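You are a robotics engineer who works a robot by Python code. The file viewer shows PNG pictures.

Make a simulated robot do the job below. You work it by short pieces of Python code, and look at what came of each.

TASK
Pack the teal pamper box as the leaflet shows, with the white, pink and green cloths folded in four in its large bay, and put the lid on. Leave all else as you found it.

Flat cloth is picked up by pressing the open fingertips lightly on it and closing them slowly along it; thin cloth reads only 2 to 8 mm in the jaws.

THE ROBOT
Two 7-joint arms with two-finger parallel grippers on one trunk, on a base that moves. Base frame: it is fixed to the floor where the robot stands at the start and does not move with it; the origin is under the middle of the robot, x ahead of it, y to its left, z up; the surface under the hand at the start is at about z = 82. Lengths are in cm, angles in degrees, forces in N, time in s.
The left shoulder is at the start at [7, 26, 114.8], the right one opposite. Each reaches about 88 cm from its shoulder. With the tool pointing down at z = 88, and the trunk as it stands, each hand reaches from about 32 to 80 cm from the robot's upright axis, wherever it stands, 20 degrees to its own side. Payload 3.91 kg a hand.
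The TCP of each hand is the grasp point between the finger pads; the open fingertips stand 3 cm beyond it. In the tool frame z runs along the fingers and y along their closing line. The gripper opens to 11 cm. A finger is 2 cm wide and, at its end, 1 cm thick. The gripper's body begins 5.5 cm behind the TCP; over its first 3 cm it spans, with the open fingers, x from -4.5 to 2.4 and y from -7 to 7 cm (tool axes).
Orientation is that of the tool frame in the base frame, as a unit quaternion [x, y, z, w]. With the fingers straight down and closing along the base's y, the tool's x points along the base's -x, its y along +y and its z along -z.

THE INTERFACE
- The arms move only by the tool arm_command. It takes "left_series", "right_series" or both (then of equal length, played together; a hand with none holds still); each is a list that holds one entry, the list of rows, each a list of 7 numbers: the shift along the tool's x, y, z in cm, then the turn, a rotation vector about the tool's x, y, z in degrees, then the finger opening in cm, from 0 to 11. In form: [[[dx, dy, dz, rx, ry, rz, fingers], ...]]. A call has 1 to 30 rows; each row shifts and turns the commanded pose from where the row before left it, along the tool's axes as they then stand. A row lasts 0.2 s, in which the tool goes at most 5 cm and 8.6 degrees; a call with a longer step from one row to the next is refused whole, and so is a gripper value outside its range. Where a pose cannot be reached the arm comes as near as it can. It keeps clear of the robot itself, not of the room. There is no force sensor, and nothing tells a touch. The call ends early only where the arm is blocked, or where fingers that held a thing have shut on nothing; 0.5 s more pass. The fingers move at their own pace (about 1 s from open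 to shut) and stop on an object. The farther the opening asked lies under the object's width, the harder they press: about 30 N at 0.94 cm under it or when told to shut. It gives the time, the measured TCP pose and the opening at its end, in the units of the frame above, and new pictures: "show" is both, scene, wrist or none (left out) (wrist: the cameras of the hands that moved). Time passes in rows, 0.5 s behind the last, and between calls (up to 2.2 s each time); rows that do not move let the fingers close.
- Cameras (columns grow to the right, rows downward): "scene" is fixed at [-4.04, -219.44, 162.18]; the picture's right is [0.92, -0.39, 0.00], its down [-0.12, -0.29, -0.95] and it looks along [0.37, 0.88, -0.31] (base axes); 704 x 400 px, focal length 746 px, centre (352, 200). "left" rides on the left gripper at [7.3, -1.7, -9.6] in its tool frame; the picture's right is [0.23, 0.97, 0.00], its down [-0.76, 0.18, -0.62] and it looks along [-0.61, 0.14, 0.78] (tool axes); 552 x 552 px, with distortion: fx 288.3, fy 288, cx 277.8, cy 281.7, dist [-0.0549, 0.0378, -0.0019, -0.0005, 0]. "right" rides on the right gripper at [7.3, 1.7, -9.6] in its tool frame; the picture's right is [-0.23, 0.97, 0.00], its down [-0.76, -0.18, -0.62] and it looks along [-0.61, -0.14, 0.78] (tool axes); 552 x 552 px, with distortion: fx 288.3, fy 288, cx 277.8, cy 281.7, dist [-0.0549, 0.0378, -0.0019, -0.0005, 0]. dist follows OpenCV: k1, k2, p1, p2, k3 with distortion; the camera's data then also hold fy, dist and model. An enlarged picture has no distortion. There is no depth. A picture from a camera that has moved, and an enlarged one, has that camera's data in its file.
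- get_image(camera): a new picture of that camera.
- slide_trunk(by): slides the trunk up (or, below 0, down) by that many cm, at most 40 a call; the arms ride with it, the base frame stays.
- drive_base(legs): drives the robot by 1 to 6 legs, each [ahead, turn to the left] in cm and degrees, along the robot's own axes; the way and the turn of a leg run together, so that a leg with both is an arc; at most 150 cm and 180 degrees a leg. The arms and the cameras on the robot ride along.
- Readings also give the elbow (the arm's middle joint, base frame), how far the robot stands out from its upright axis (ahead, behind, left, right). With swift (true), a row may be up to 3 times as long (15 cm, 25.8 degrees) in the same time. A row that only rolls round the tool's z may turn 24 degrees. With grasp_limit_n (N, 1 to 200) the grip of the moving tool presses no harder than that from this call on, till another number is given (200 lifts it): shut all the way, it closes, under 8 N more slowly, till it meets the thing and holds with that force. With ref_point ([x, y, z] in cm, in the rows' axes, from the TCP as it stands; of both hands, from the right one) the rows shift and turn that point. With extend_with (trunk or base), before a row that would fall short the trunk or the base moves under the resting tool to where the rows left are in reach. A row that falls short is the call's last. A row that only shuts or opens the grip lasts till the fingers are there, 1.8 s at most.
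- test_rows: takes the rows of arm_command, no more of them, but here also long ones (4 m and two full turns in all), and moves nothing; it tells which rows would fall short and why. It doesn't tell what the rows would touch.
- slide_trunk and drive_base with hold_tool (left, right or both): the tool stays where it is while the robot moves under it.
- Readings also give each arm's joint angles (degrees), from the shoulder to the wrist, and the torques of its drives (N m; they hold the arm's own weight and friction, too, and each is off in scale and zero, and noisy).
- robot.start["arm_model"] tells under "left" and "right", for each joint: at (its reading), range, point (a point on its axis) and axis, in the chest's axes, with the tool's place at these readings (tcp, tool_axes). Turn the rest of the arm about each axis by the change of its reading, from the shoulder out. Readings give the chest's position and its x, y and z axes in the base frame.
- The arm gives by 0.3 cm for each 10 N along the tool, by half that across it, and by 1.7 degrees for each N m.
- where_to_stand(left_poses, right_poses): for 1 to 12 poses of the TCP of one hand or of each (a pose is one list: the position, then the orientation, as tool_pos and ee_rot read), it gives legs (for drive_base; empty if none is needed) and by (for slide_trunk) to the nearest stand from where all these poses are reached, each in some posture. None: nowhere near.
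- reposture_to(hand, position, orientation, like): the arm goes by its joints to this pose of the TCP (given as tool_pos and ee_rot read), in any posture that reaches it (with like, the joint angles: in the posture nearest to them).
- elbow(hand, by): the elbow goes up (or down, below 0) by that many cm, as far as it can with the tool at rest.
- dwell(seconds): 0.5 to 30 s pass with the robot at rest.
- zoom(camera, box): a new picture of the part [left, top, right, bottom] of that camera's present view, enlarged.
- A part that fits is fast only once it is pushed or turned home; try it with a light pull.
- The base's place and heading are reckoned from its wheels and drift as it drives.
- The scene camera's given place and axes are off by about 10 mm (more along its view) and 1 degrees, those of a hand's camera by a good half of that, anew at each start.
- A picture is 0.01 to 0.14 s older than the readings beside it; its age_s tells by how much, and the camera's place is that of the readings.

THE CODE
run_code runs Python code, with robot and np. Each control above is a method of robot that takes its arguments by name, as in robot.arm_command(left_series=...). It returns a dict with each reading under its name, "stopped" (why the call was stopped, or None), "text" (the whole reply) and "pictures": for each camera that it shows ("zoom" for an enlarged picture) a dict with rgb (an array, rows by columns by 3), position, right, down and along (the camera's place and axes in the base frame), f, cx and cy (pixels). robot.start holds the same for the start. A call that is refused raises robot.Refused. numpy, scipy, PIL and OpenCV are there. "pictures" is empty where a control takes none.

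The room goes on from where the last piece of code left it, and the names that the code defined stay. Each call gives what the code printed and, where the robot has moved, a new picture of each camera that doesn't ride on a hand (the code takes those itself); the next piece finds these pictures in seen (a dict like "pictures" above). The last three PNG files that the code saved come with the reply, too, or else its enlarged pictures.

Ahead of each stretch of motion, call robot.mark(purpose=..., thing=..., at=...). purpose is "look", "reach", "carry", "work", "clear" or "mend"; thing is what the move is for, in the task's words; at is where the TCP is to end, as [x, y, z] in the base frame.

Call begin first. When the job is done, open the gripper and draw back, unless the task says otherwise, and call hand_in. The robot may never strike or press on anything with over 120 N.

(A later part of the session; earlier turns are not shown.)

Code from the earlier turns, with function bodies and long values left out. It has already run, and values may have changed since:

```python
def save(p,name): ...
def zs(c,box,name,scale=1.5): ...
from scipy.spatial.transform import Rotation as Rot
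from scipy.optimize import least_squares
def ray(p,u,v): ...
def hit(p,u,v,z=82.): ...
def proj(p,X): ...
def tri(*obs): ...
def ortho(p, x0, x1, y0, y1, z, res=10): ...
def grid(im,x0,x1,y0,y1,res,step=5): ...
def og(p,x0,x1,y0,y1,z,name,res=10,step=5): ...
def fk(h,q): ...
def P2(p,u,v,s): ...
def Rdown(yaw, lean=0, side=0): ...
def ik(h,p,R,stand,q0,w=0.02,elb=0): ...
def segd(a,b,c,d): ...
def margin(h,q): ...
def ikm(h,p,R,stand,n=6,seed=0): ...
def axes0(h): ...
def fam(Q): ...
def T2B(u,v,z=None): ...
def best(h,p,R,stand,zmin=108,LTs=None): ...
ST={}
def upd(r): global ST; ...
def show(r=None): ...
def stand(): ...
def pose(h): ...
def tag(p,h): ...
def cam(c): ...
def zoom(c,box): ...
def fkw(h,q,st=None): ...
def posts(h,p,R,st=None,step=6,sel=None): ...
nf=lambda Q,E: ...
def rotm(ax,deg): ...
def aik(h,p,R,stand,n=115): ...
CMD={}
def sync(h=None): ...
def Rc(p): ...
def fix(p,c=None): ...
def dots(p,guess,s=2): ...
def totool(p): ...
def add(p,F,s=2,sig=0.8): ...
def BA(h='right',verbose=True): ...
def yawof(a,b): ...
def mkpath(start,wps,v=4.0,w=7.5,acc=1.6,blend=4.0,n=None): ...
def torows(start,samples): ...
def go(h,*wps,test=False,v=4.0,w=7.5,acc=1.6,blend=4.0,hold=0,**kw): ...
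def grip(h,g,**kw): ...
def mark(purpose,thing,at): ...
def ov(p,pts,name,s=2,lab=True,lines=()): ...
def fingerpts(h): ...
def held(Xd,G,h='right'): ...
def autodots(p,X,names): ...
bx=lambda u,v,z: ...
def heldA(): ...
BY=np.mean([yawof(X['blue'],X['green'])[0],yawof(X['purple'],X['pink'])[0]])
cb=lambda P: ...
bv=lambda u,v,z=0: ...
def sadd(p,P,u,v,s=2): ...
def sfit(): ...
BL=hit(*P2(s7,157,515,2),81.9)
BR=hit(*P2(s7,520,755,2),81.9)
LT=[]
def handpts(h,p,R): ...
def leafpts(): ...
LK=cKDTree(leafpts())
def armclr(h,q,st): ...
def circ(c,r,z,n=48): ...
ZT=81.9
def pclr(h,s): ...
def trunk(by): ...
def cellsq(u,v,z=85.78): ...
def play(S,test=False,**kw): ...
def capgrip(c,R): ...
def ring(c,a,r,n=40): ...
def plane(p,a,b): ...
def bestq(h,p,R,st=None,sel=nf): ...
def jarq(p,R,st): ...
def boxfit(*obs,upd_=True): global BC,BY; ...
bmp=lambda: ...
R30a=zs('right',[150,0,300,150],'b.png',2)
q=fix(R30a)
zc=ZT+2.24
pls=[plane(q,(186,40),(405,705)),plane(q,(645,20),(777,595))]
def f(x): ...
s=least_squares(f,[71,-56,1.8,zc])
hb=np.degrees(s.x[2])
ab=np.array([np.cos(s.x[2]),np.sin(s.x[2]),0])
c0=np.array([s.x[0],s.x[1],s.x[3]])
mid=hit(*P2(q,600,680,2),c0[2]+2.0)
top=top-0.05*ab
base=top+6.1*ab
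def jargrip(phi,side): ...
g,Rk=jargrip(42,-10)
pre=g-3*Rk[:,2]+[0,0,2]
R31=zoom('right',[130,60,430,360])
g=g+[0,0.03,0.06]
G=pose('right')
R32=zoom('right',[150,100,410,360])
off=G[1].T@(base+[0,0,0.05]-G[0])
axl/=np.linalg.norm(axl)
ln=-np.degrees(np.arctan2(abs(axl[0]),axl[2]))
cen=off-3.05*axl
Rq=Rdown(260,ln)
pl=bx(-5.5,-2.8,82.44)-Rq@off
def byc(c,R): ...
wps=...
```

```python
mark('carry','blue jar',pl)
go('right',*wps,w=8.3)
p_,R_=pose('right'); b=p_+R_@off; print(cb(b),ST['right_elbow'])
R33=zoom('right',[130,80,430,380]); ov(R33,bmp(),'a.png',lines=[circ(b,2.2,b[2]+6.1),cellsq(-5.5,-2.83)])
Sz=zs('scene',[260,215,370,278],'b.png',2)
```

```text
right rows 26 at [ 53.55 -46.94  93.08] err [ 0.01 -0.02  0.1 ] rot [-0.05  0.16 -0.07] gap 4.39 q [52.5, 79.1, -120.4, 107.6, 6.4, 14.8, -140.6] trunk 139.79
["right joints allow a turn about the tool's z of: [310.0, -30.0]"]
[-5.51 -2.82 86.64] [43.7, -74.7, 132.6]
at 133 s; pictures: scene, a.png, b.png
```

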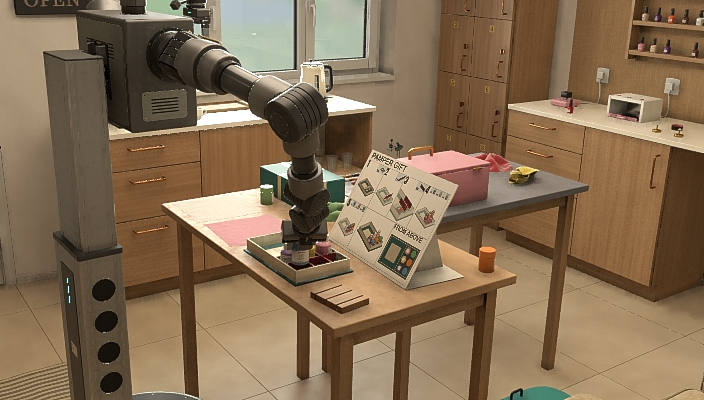

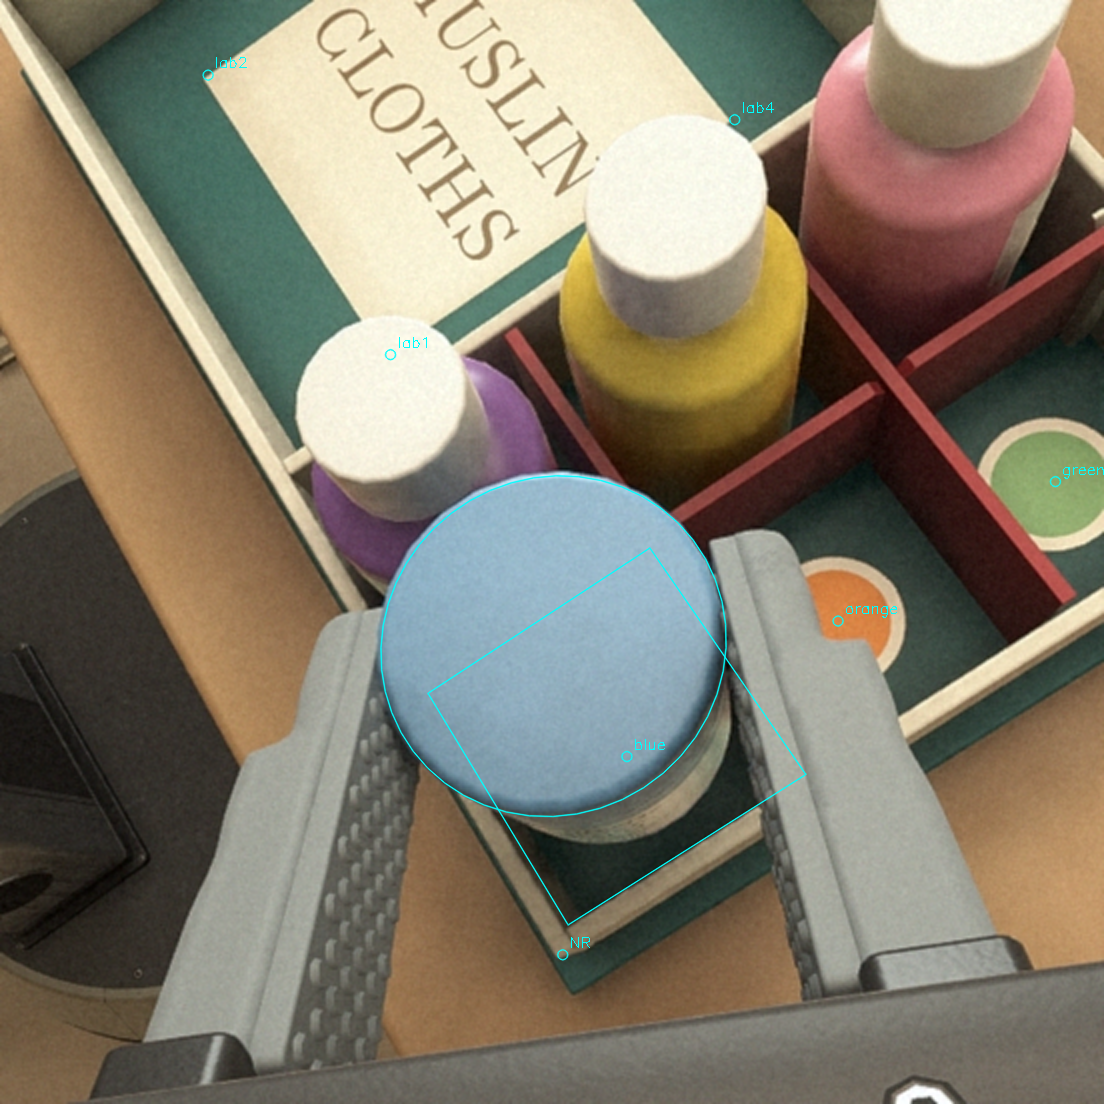

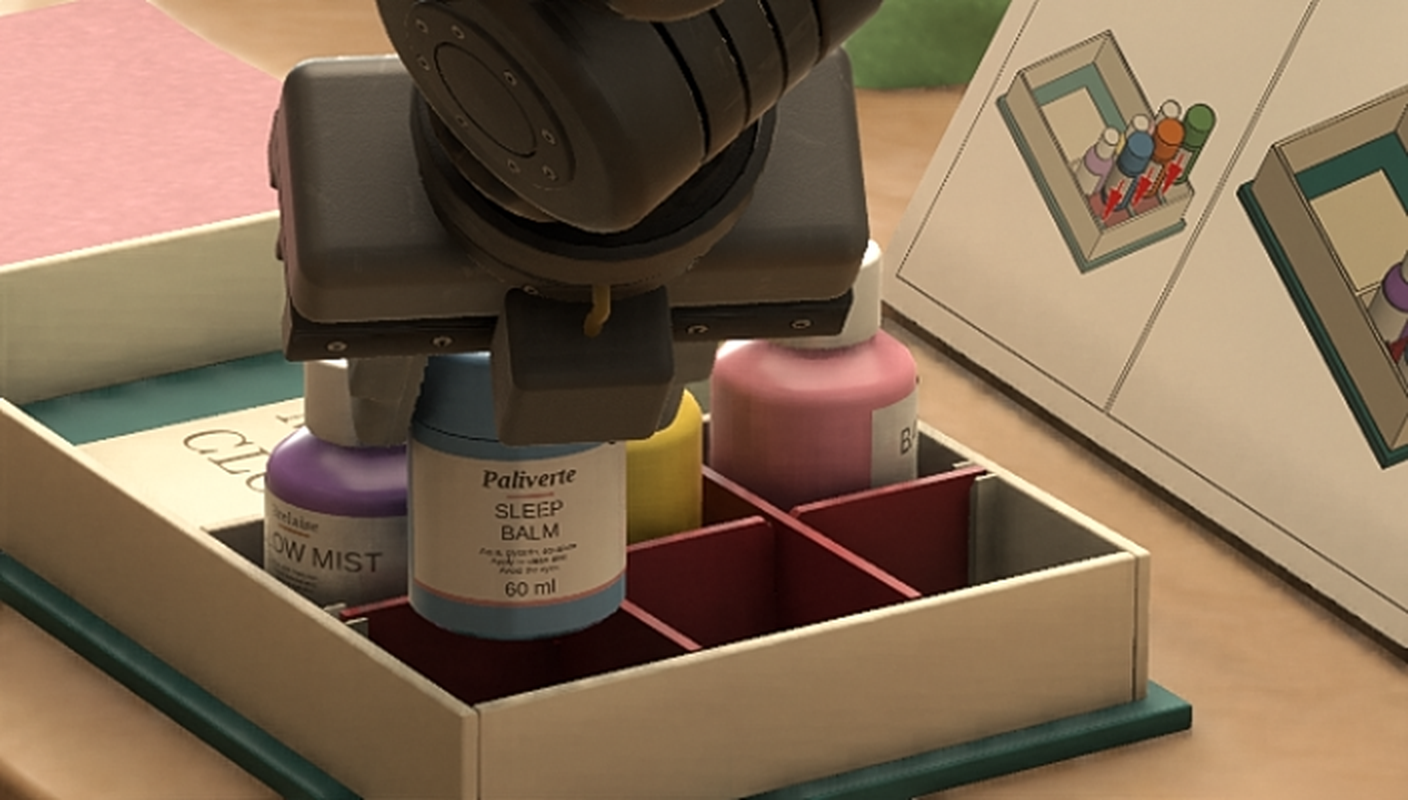

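```python
sync('right'); p=CMD['right'][0].copy(); p[2]=pl[2]-0.02
go('right',(p,Rq),v=1.6)
mark('clear','blue jar',p+[0,0,6])
grip('right',5.4); sync('right')
Sz=zs('scene',[260,215,370,278],'b.png',2)
nf2=lambda Q,E:(Q[:,1]<85)&(Q[:,2]<0)&(E[:,2]>105)&(Q[:,5]>-75)
for cz in (128,138):
  for z in (85,98):
    print('trunk',cz,'z',z)
    for x in range(70,25,-7):
        s=''
        for y in range(14,-40,-7):
            b=bestq('right',[x,y,z],Rdown(80),(0,0,0,cz),nf2); s+='  .' if b is None else '%3d'%b[0]
        print(x,s)
    print('  ',''.join('%3d'%abs(y) for y in range(14,-40,-7)))
```

```text
right rows 4 at [ 53.5  -46.87  88.97] err [-0.05  0.07  0.11] rot [ 0.2   0.03 -0.02] gap 4.39 q [46.7, 73.3, -120.4, 100.1, 12.5, 16.7, -139.9] trunk 139.8
["right joints allow a turn about the tool's z of: [320.0, -30.0]"]
right rows 1 at [ 53.5  -46.87  88.83] err [-0.05  0.07 -0.03] rot [ 0.37 -0.02  0.05] gap 5.4 q [46.4, 73.1, -120.4, 99.9, 13.0, 16.9, -140.0] trunk 139.78
["right joints allow a turn about the tool's z of: [320.0, -30.0]"]
trunk 128 z 85
70   .  .  .  .  5  9 10  7
63   .  .  7 14 23 24 24 25
56   .  2 14 23 24 25 24 25
49   .  9 19 25 24 25 26 26
42   0 10 18 23 22 21 20 25
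35   0  9 17 21 22 18 10 20
28   .  4 11 14  .  5  7  .
    14  7  0  7 14 21 28 35
trunk 128 z 98
70   .  .  .  .  1 11 13  5
63   .  .  7 19 21 20 20 19
56   .  5 16 23 21 22 20 19
49   . 10 19 23 20 23 17 18
42   1 10 20 26 21 18 15 14
35   0  8 17 14  8  3  3  5
28   .  3 11  4  .  .  .  .
    14  7  0  7 14 21 28 35
trunk 138 z 85
70   .  .  .  .  .  .  .  .
63   .  .  . 12 20 27 31 30
56   .  0 11 20 28 28 30 31
49   .  7 17 25 28 29 29 31
42   0 10 19 26 26 27 30 32
35   2 10 18 23 24 25 28 32
28   1  9 16 18 21 21 25 26
    14  7  0  7 14 21 28 35
trunk 138 z 98
70   .  .  .  .  5  8  9  7
63   .  .  7 16 22 23 22 23
56   .  2 15 23 24 25 23 24
49   .  9 19 25 23 24 23 23
42   0 10 18 23 20 17 18 23
35   0  8 15 21 18 14 13  3
28   .  4 11 14  7  3  2  4
    14  7  0  7 14 21 28 35
at 135 s; pictures: scene, b.png
```

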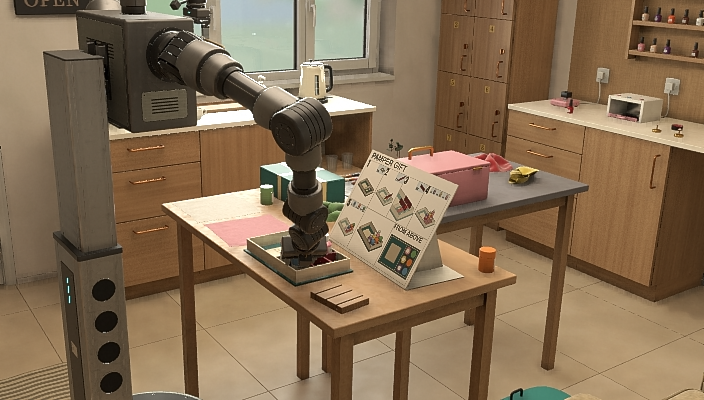

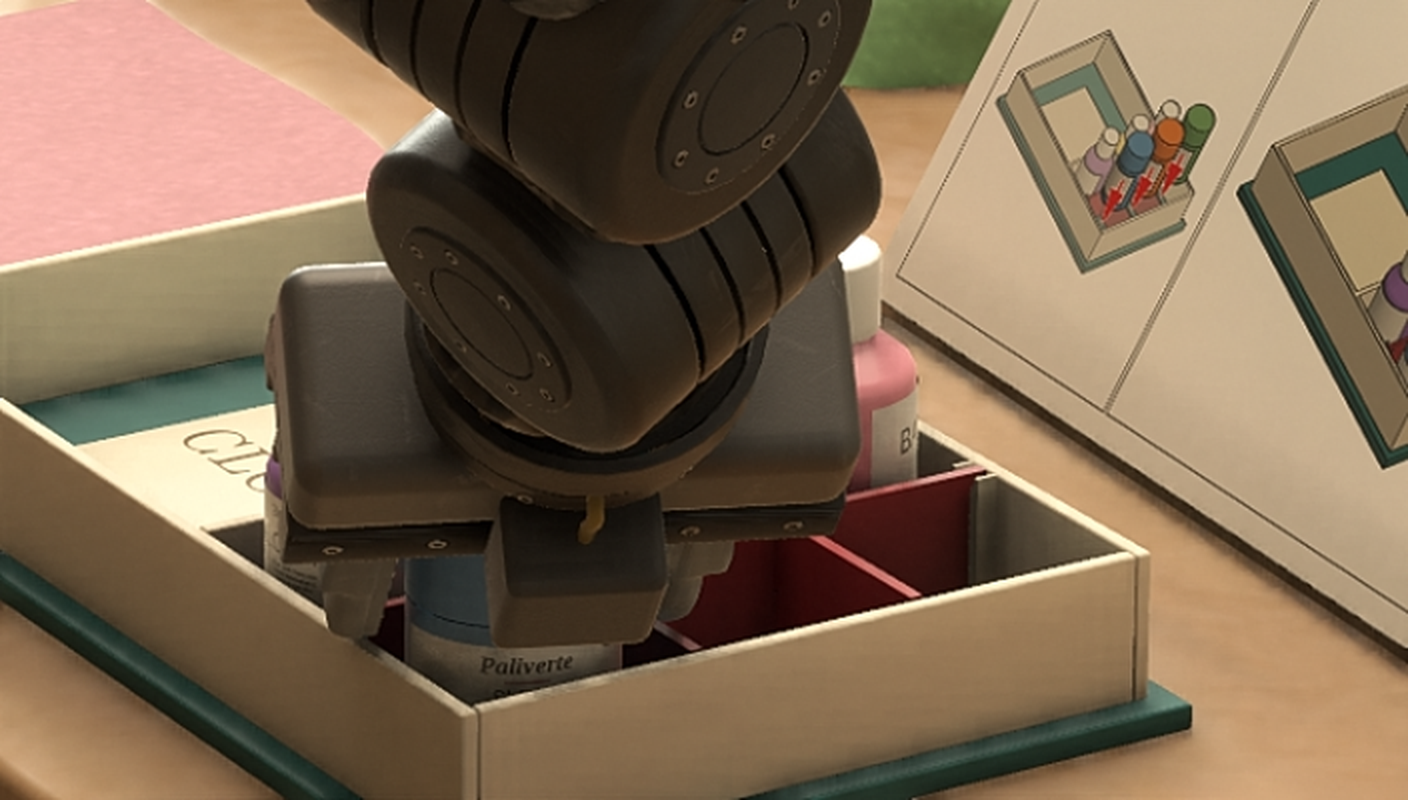

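```python
sync('right'); show(); print(CMD['right'][2])
JO=np.array([104.2,-55.5,88.7]); s1=stand()
for d,turn in ((24,0),(26,0),(28,0),(24,-8),(26,-8)):
    a=np.radians(s1[2]+turn/2); st=(s1[0]+d*np.cos(a),s1[1]+d*np.sin(a),s1[2]+turn,s1[3])
    print(d,turn,bestq('right',JO,Rdown(102),st),bestq('right',JO+[0,0,29],Rdown(102),st))
p=CMD['right'][0]
wps=[(p+[0,-1,5.5],),([61,-49,102],Rdown(190,-15),6.5),([70,-54,111],Rdown(130,0)),([76,-60,116],Rdown(102,0),6.5)]
print(pclr('right',mkpath(CMD['right'],wps,w=8.4))); go('right',*wps,w=8.4,test=True)
```

```text
t 135.4; stopped None; left_tool_pos [42.97, 34.65, 136.53]; left_finger_gap 11.0; left_joint angles [-18.5, 138.0, 24.1, 112.3, -67.5, 39.9, 138.9]; right_tool_pos [53.5, -46.87, 88.83]; right_finger_gap 5.4; right_joint angles [46.4, 73.1, -120.4, 99.9, 13.0, 16.9, -140.0]; right_elbow [45.2, -73.0, 129.3]; robot x, y, heading [13.41, -18.12, 15.5]; chest position [13.42, -18.15, 139.78]; 
5.4
24 0 (24, array([  67.,   39., -121.,   27.,  -49.,   29.,    7.]), array([ 83., -48., 126.])) (9, array([ 116.,   53., -137.,   64.,  -73.,   25.,   12.]), array([ 80., -56., 148.]))
26 0 (31, array([  68.,   46., -115.,   39.,  -50.,   19.,    7.]), array([ 84., -52., 128.])) (8, array([ 119.,   56., -138.,   70.,  -73.,   22.,   14.]), array([ 81., -58., 149.]))
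28 0 (32, array([  67.,   51., -110.,   47.,  -51.,   13.,    7.]), array([ 84., -54., 129.])) (7, array([ 122.,   60., -139.,   76.,  -74.,   20.,   16.]), array([ 81., -59., 149.]))
24 -8 (11, array([ 53.,  26.,  -1.,  13., -39., -64., -79.]), array([ 78., -51., 122.])) (12, array([ 110.,   38., -134.,   57.,  -71.,   30.,   13.]), array([ 80., -56., 148.]))
26 -8 (22, array([  69.,   29., -123.,   25.,  -51.,   28.,    7.]), array([ 83., -49., 126.])) (11, array([ 112.,   43., -132.,   65.,  -72.,   26.,   16.]), array([ 80., -58., 149.]))
15.463446625659737
24 every row is in reach
at 135 s; pictures: scene
```

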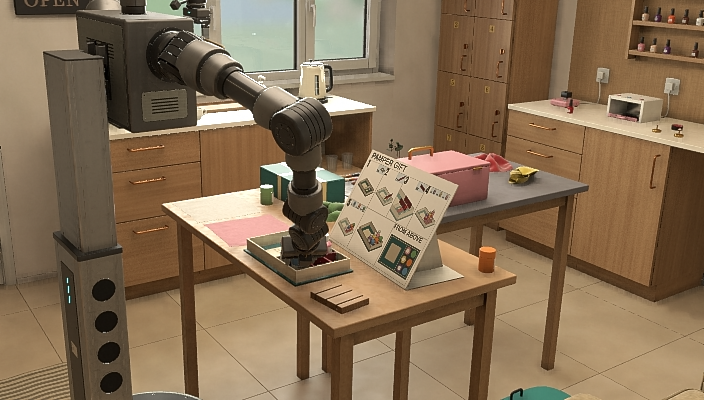

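```python
wps[-1]=([78.5,-62.3,116],Rdown(102,0),6.5)
mark('reach','orange jar',JO)
go('right',*wps,w=8.4); print(ST['right_elbow'])
Sz=zs('scene',[260,215,370,278],'b.png',2)
r=upd(robot.drive_base(legs=[[26,0]])); sync(); show()
R34=cam('right'); ov(R34,fingerpts('right'),'a.png',lines=[np.linspace(LT[0],LT[1],30),circ(JO,2.2,87.9)])
R34a=zoom('right',[235,90,325,180]); ov(R34a,{},'c.png',lines=[circ(JO,2.2,87.95),circ(JO,2.2,ZT)])
```

```text
right rows 24 at [ 78.5  -62.15 116.1 ] err [0.   0.15 0.1 ] rot [-0.36  0.29  0.02] gap 6.5 q [111.5, 59.9, -123.7, 70.5, -79.9, 14.7, 12.5] trunk 139.69
["right joints allow a turn about the tool's z of: [160.0, -190.0]"]
[55.3, -66.0, 145.9]
t 143.1; stopped None; left_tool_pos [67.91, 41.74, 136.44]; left_finger_gap 11.0; left_joint angles [-18.4, 138.1, 24.1, 112.2, -67.5, 40.0, 138.9]; right_tool_pos [103.52, -55.07, 116.0]; right_finger_gap 6.5; right_joint angles [111.6, 60.2, -123.5, 71.0, -79.7, 14.4, 12.7]; right_elbow [80.0, -59.1, 145.89]; robot x, y, heading [38.1, -11.12, 15.9]; chest position [38.43, -11.09, 139.68];
at 143 s; pictures: scene, b.png, a.png, c.png
```

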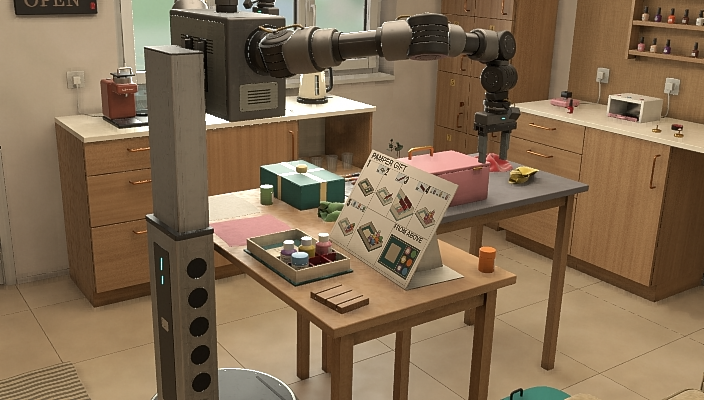

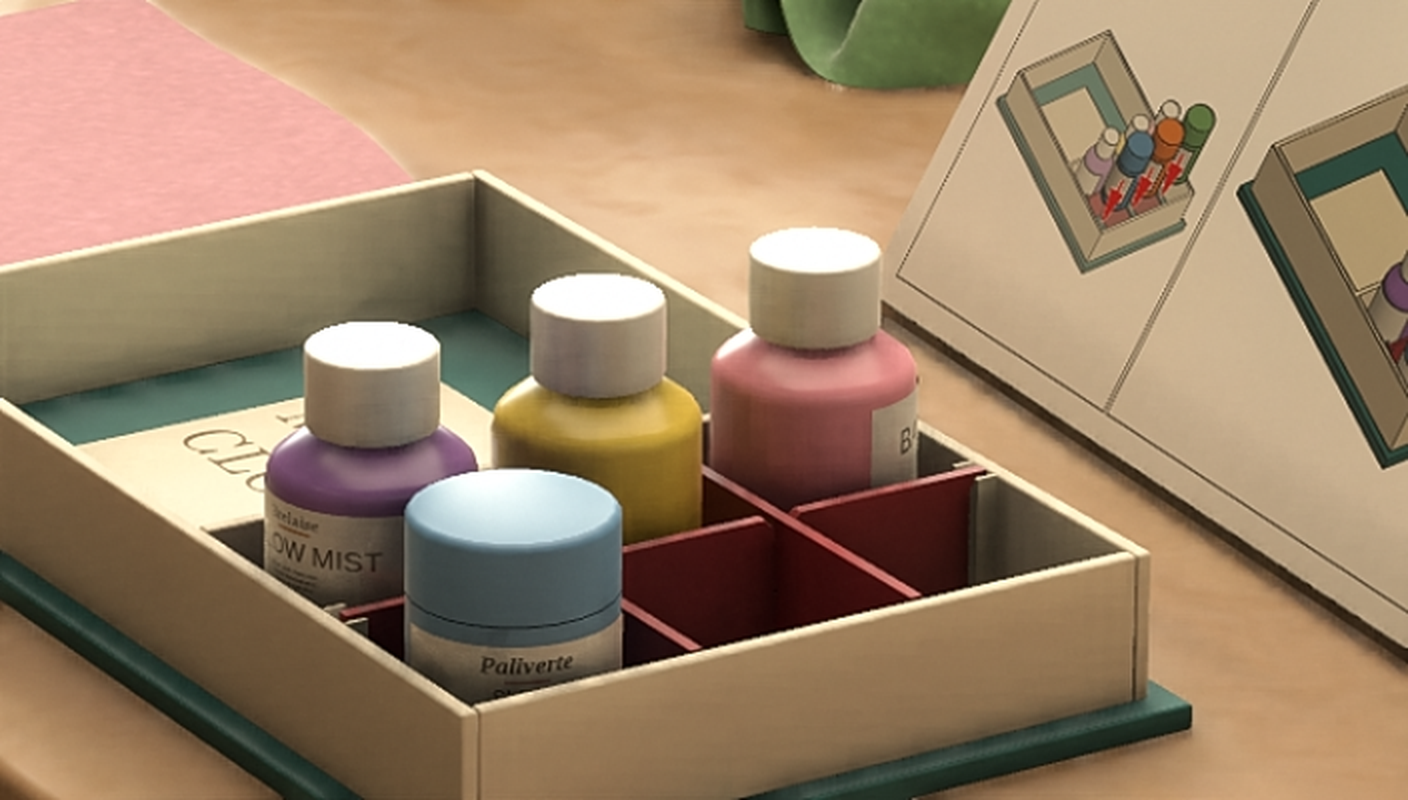

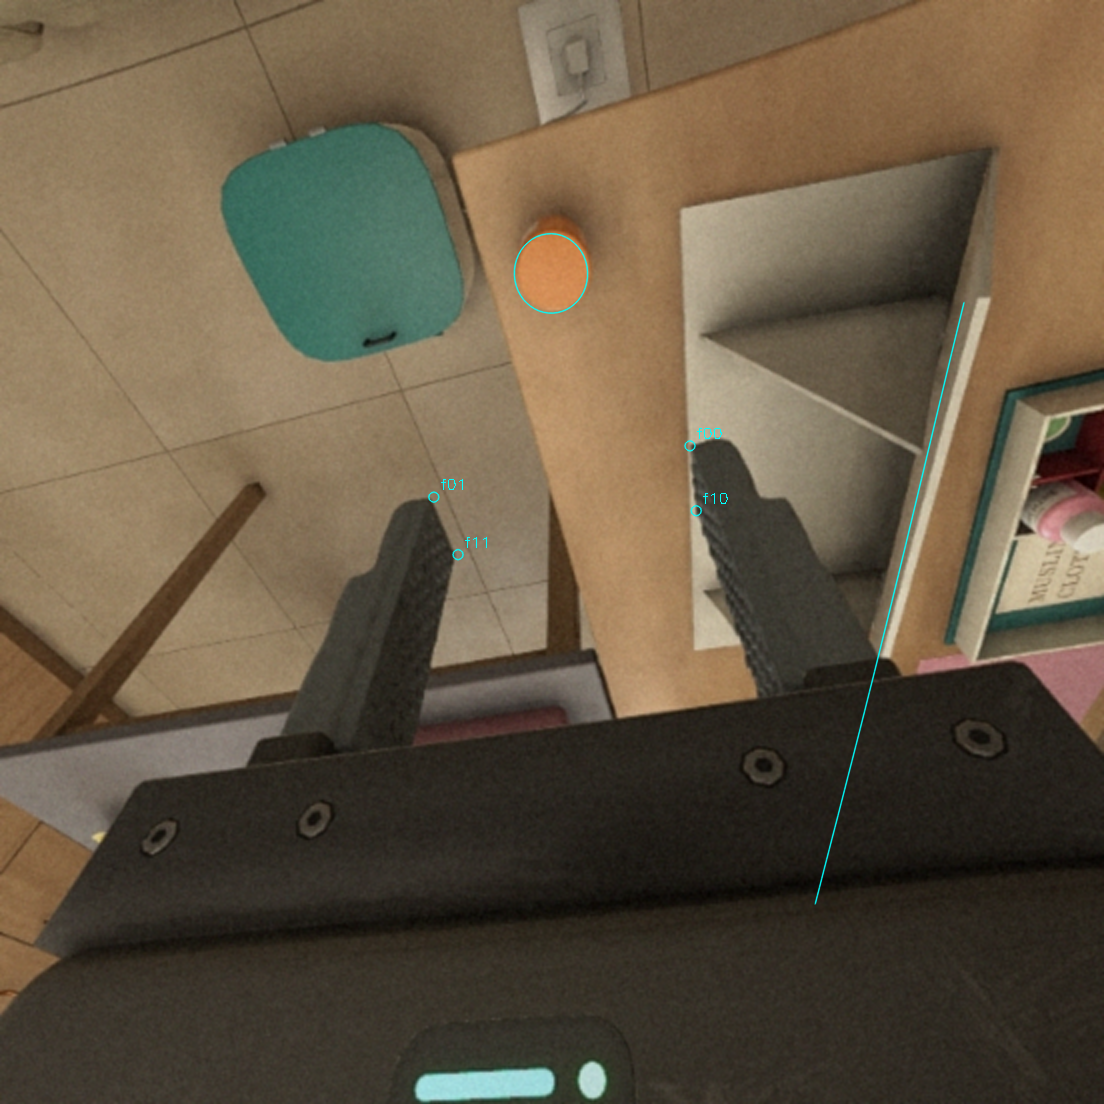

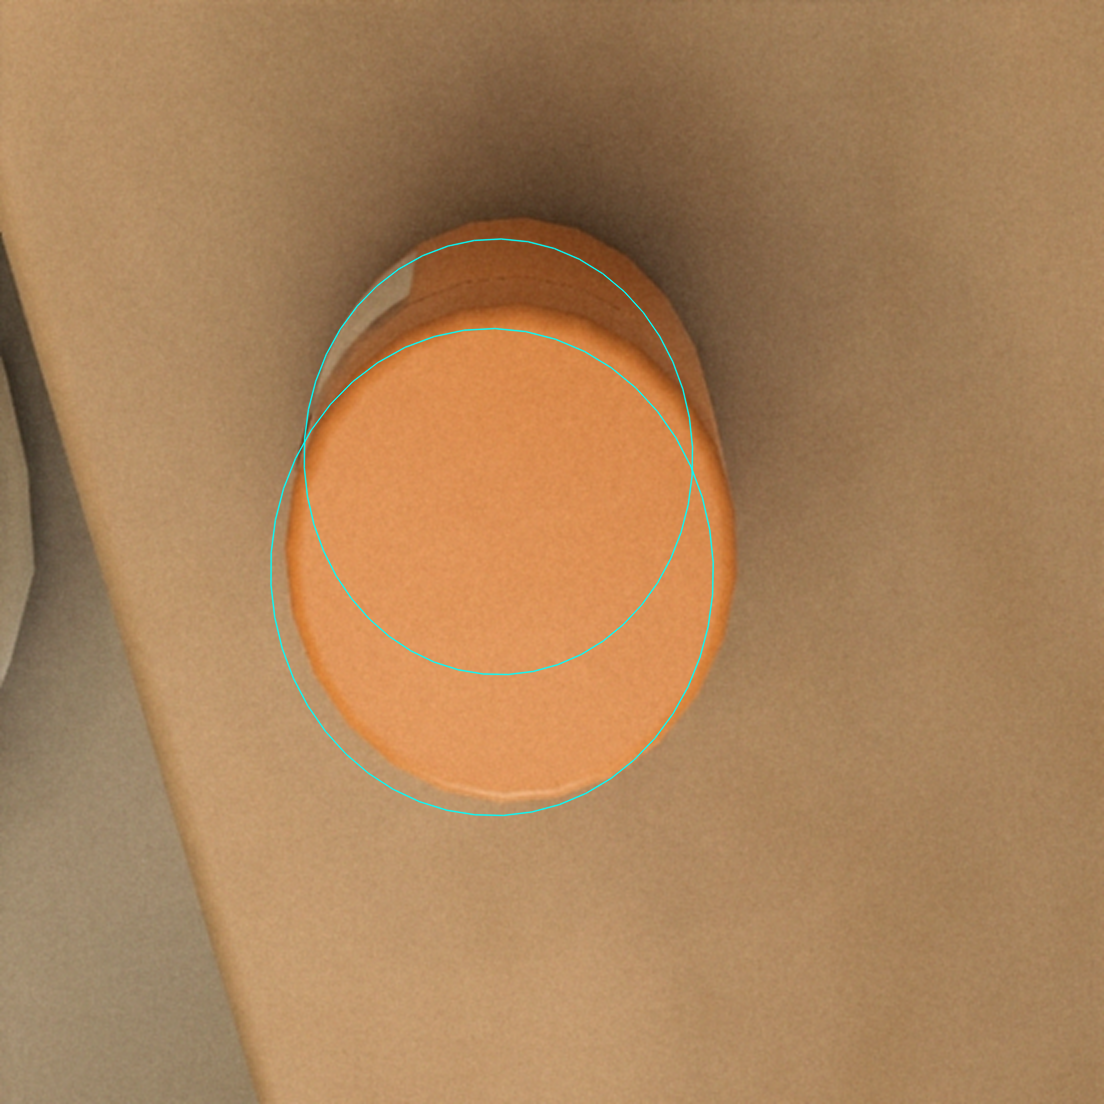

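```python
jo=hit(*P2(fix(R34a),511,552,2),87.95); print(jo)
g=np.array([jo[0],jo[1],88.62])
wps=[([jo[0],jo[1],100],Rdown(102),6.3),(g,)]
print(pclr('right',mkpath(CMD['right'],wps))); go('right',*wps,acc=1.0,test=True)
go('right',*wps,acc=1.0)
print('arm clr',armclr('right',np.array(ST['right_joint angles']),stand()),ST['right_elbow'])
R35=zoom('right',[150,100,410,360]); ov(R35,fingerpts('right'),'a.png',lines=[circ(g,2.22,87.95),circ(g,2.2,ZT)])
```

```text
[104.   -55.76  87.95]
4.915533365696823
11 every row is in reach
right rows 11 at [103.8  -55.77  88.73] err [-0.2  -0.01  0.11] rot [ 0.25 -0.06  0.09] gap 6.2 q [70.8, 46.6, -123.3, 42.6, -45.0, 22.2, 13.1] trunk 139.69
["right joints allow a turn about the tool's z of: [210.0, -200.0]"]
arm clr 11.76125556784045 [83.8, -52.0, 128.9]
at 146 s; pictures: scene, a.png
```

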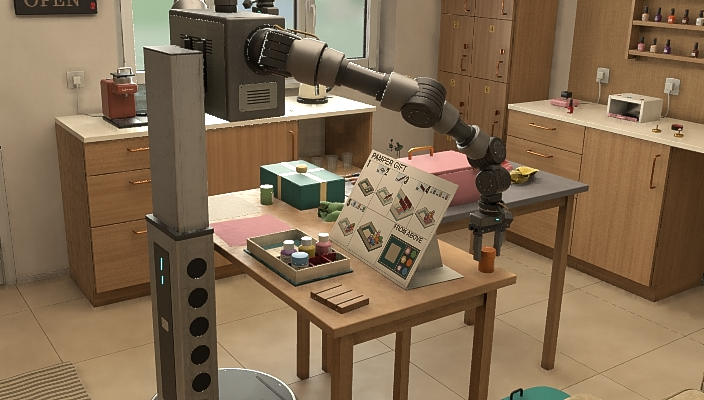

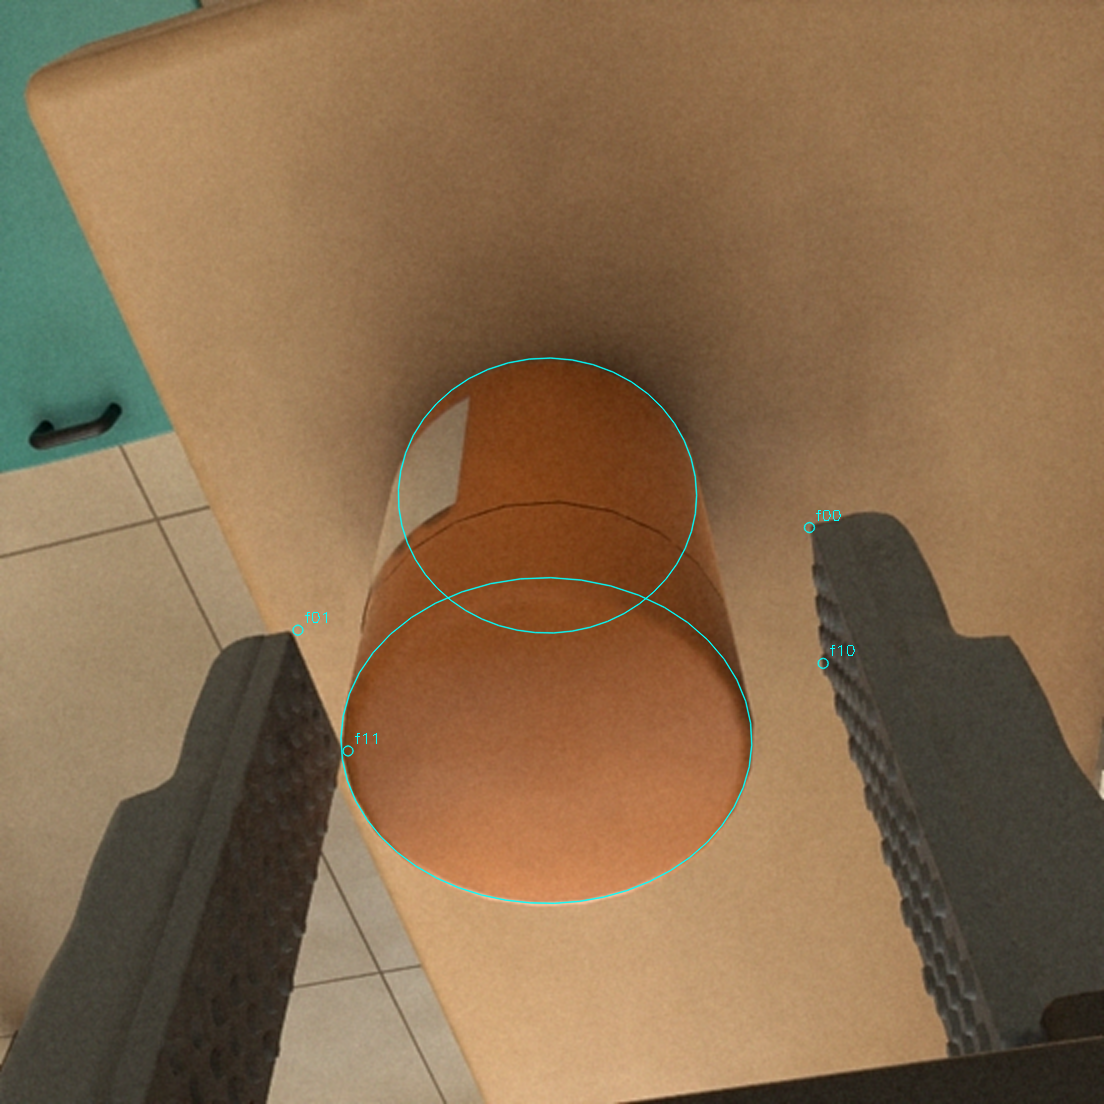

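```python
mark('work','orange jar',g)
sync('right'); go('right',([g[0],g[1],88.62],None,5.4)); grip('right',0); G=pose('right'); sync('right')
off=G[1].T@(np.array([g[0],g[1],ZT])-G[0]); off[1]=0; print(off)
mark('carry','orange jar',bx(0,-2.8,89.2))
wps=[([102.5,-52,97],),([101,-46,117.8],)]
print(pclr('right',mkpath(CMD['right'],wps))); go('right',*wps,test=True)
go('right',*wps,v=3.5,acc=1.2)
assert ST['right_finger_gap']>4
r=upd(robot.drive_base(legs=[[-26,0]])); sync(); show()
R36=cam('right'); ov(R36,bmp(),'a.png')
R36a=zoom('right',[330,100,552,340]); print(ov(R36a,bmp(),'b.png'))
```

```text
right rows 1 at [104.03 -55.74  88.62] err [0.03 0.02 0.  ] rot [-0.  0.  0.] gap 5.4 q [70.5, 45.9, -123.6, 41.1, -44.9, 23.1, 12.9] trunk 139.69
["right joints allow a turn about the tool's z of: [220.0, -200.0]"]
right rows 1 at [104.05 -55.76  88.61] err [ 0.05  0.   -0.01] rot [-0.  0.  0.] gap 4.41 q [70.4, 45.8, -123.7, 40.9, -44.9, 23.3, 12.9] trunk 139.69
["right joints allow a turn about the tool's z of: [220.0, -200.0]"]
[0.02 0.   6.71]
3.9082158613215485
10 every row is in reach
right rows 12 at [100.91 -45.97 117.78] err [-0.09  0.03 -0.02] rot [-0.  0.  0.] gap 4.41 q [116.2, 57.3, -124.2, 89.2, -78.3, 14.1, 32.9] trunk 139.68
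["right joints allow a turn about the tool's z of: [140.0, -210.0]"]
t 152.9; stopped None; left_tool_pos [43.24, 35.06, 136.51]; left_finger_gap 11.0; left_joint angles [-18.4, 138.1, 24.1, 112.2, -67.6, 40.0, 138.9]; right_tool_pos [76.9, -52.41, 117.74]; right_finger_gap 4.41; right_joint angles [116.1, 57.3, -124.1, 89.1, -78.2, 14.1, 32.9]; right_elbow [56.5, -64.4, 148.1]; robot x, y, heading [13.98, -18.08, 15.6]; chest position [14.0, -17.9, 139.68]; 
{'blue': (497.4, 354.4), 'orange': (331.2, 392.2), 'green': (171.0, 428.6), 'NR': (655.1, 268.3), 'FR': (92.2, 399.4), 'FL': (157.2, 994.1), 'NL': (553.1, 929.7), 'lab1': (459.9, 646.3), 'lab4': (202.5, 697.2), 'lab3': (214.4, 879.7), 'lab2': (444.7, 839.0)}
at 153 s; pictures: scene, a.png, b.png
```

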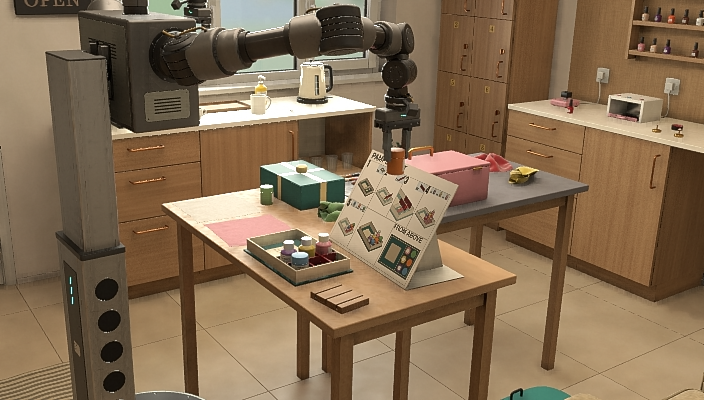

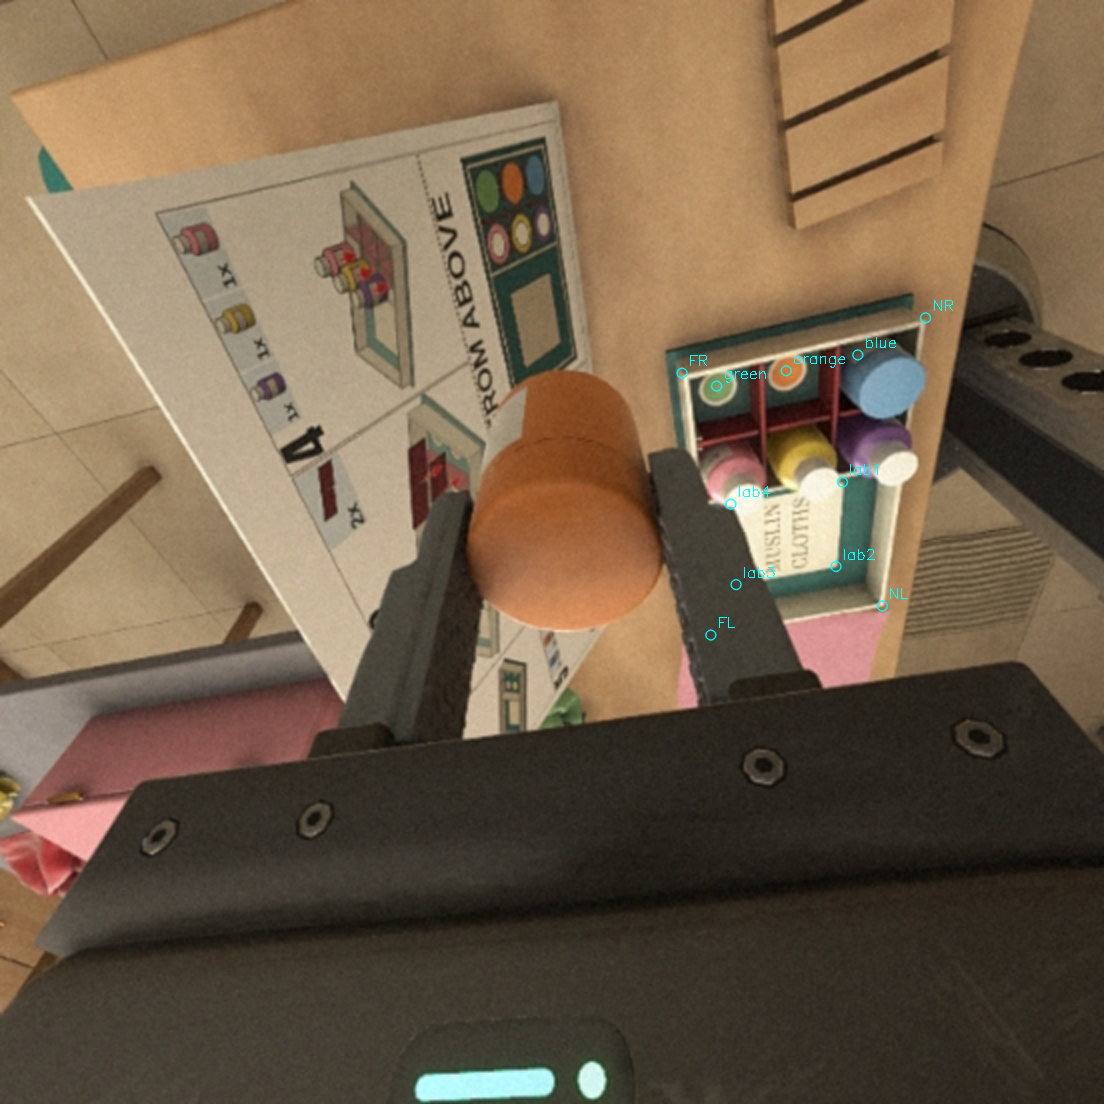

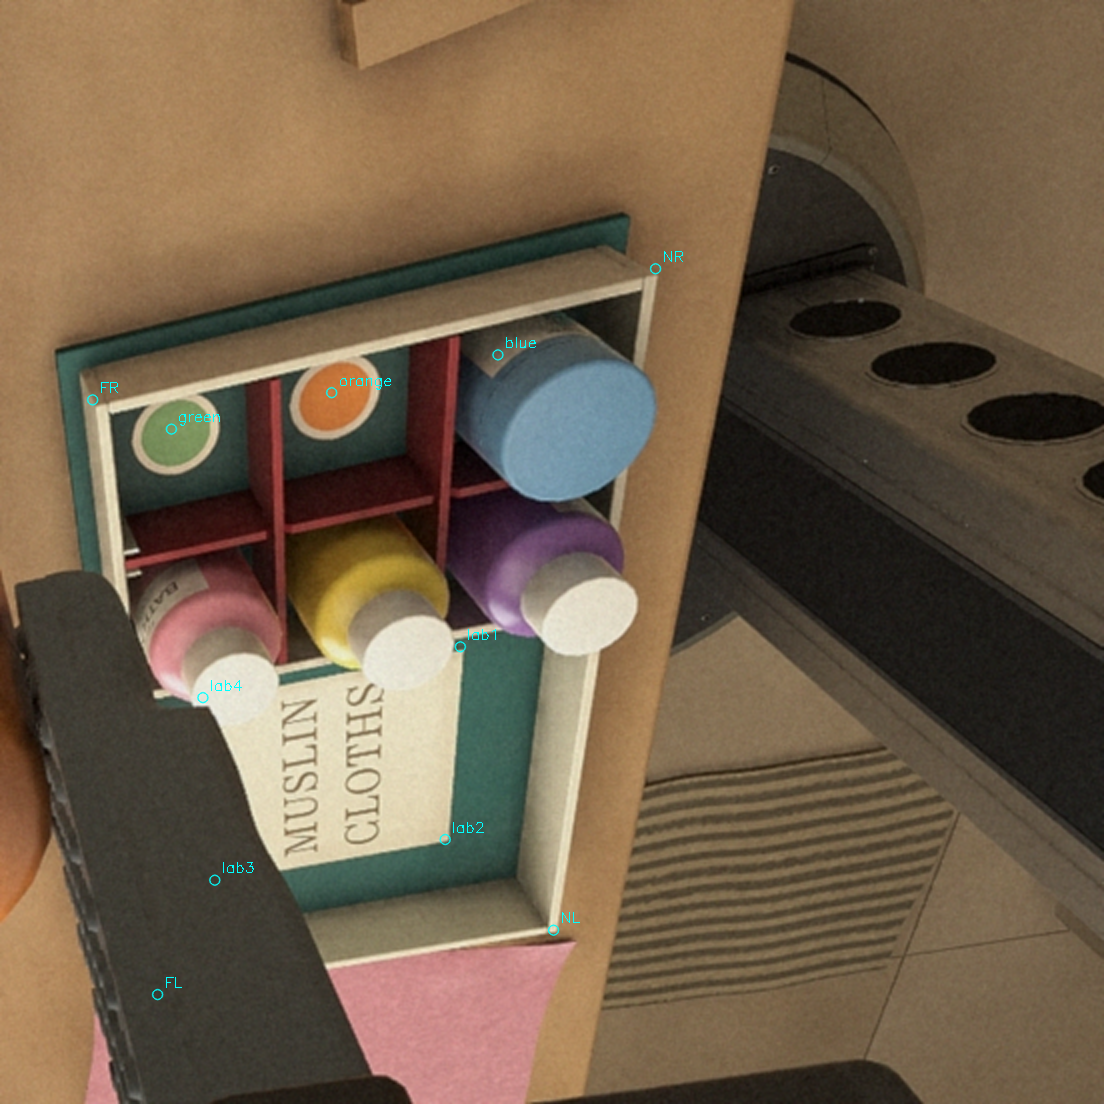

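```python
boxfit((R36a,dict(green=(176,434),orange=(335,397),NR=(657,274),FR=(95,404),NL=(556,932),lab1=(463,650),lab2=(448,842)),2))
Rq=Rdown(BY+45); pl=bx(0.02,-2.8,82.44)-Rq@off
wps=[([70,-51,104],Rdown(85)),(bx(2,-6.5,95.5),Rq),(pl+[0,0,5.0],),(pl+[0,0,4.0],)]
go('right',*wps,(pl,),test=True)
print(min(LK.query(s_[0]+s_[1]@off)[0] for s_ in mkpath(CMD['right'],wps)),pclr('right',mkpath(CMD['right'],wps)))
go('right',*wps,v=3.2,acc=1.0)
p_,R_=pose('right'); b=p_+R_@off; print(cb(b),ST['right_elbow'])
R37=zoom('right',[130,50,430,350]); ov(R37,bmp(),'a.png',lines=[circ(b,2.2,b[2]),cellsq(0,-2.83)])
Sz=zs('scene',[260,215,370,278],'b.png',2)
```

```text
box [ 58.4  -41.08  13.23] moved [-0.16  0.17  0.08] res [-1.5 -0.5 -0.6  0.   0.8 -0.2  1.2  0.9  0.1  0.2 -0.1 -0.2 -0.2 -0.3]
13 every row is in reach
12.817044215041644 11.913970577678286
right rows 14 at [ 59.03 -43.78  93.21] err [-0.04  0.01  0.06] rot [-0.26 -0.01  0.18] gap 4.41 q [80.0, 54.7, -124.8, 115.6, -52.3, -22.6, 102.7] trunk 139.65
["right joints allow a turn about the tool's z of: [70.0, -270.0]"]
[-0.03 -2.81 86.5 ] [58.3, -62.8, 133.8]
at 156 s; pictures: scene, a.png, b.png
```

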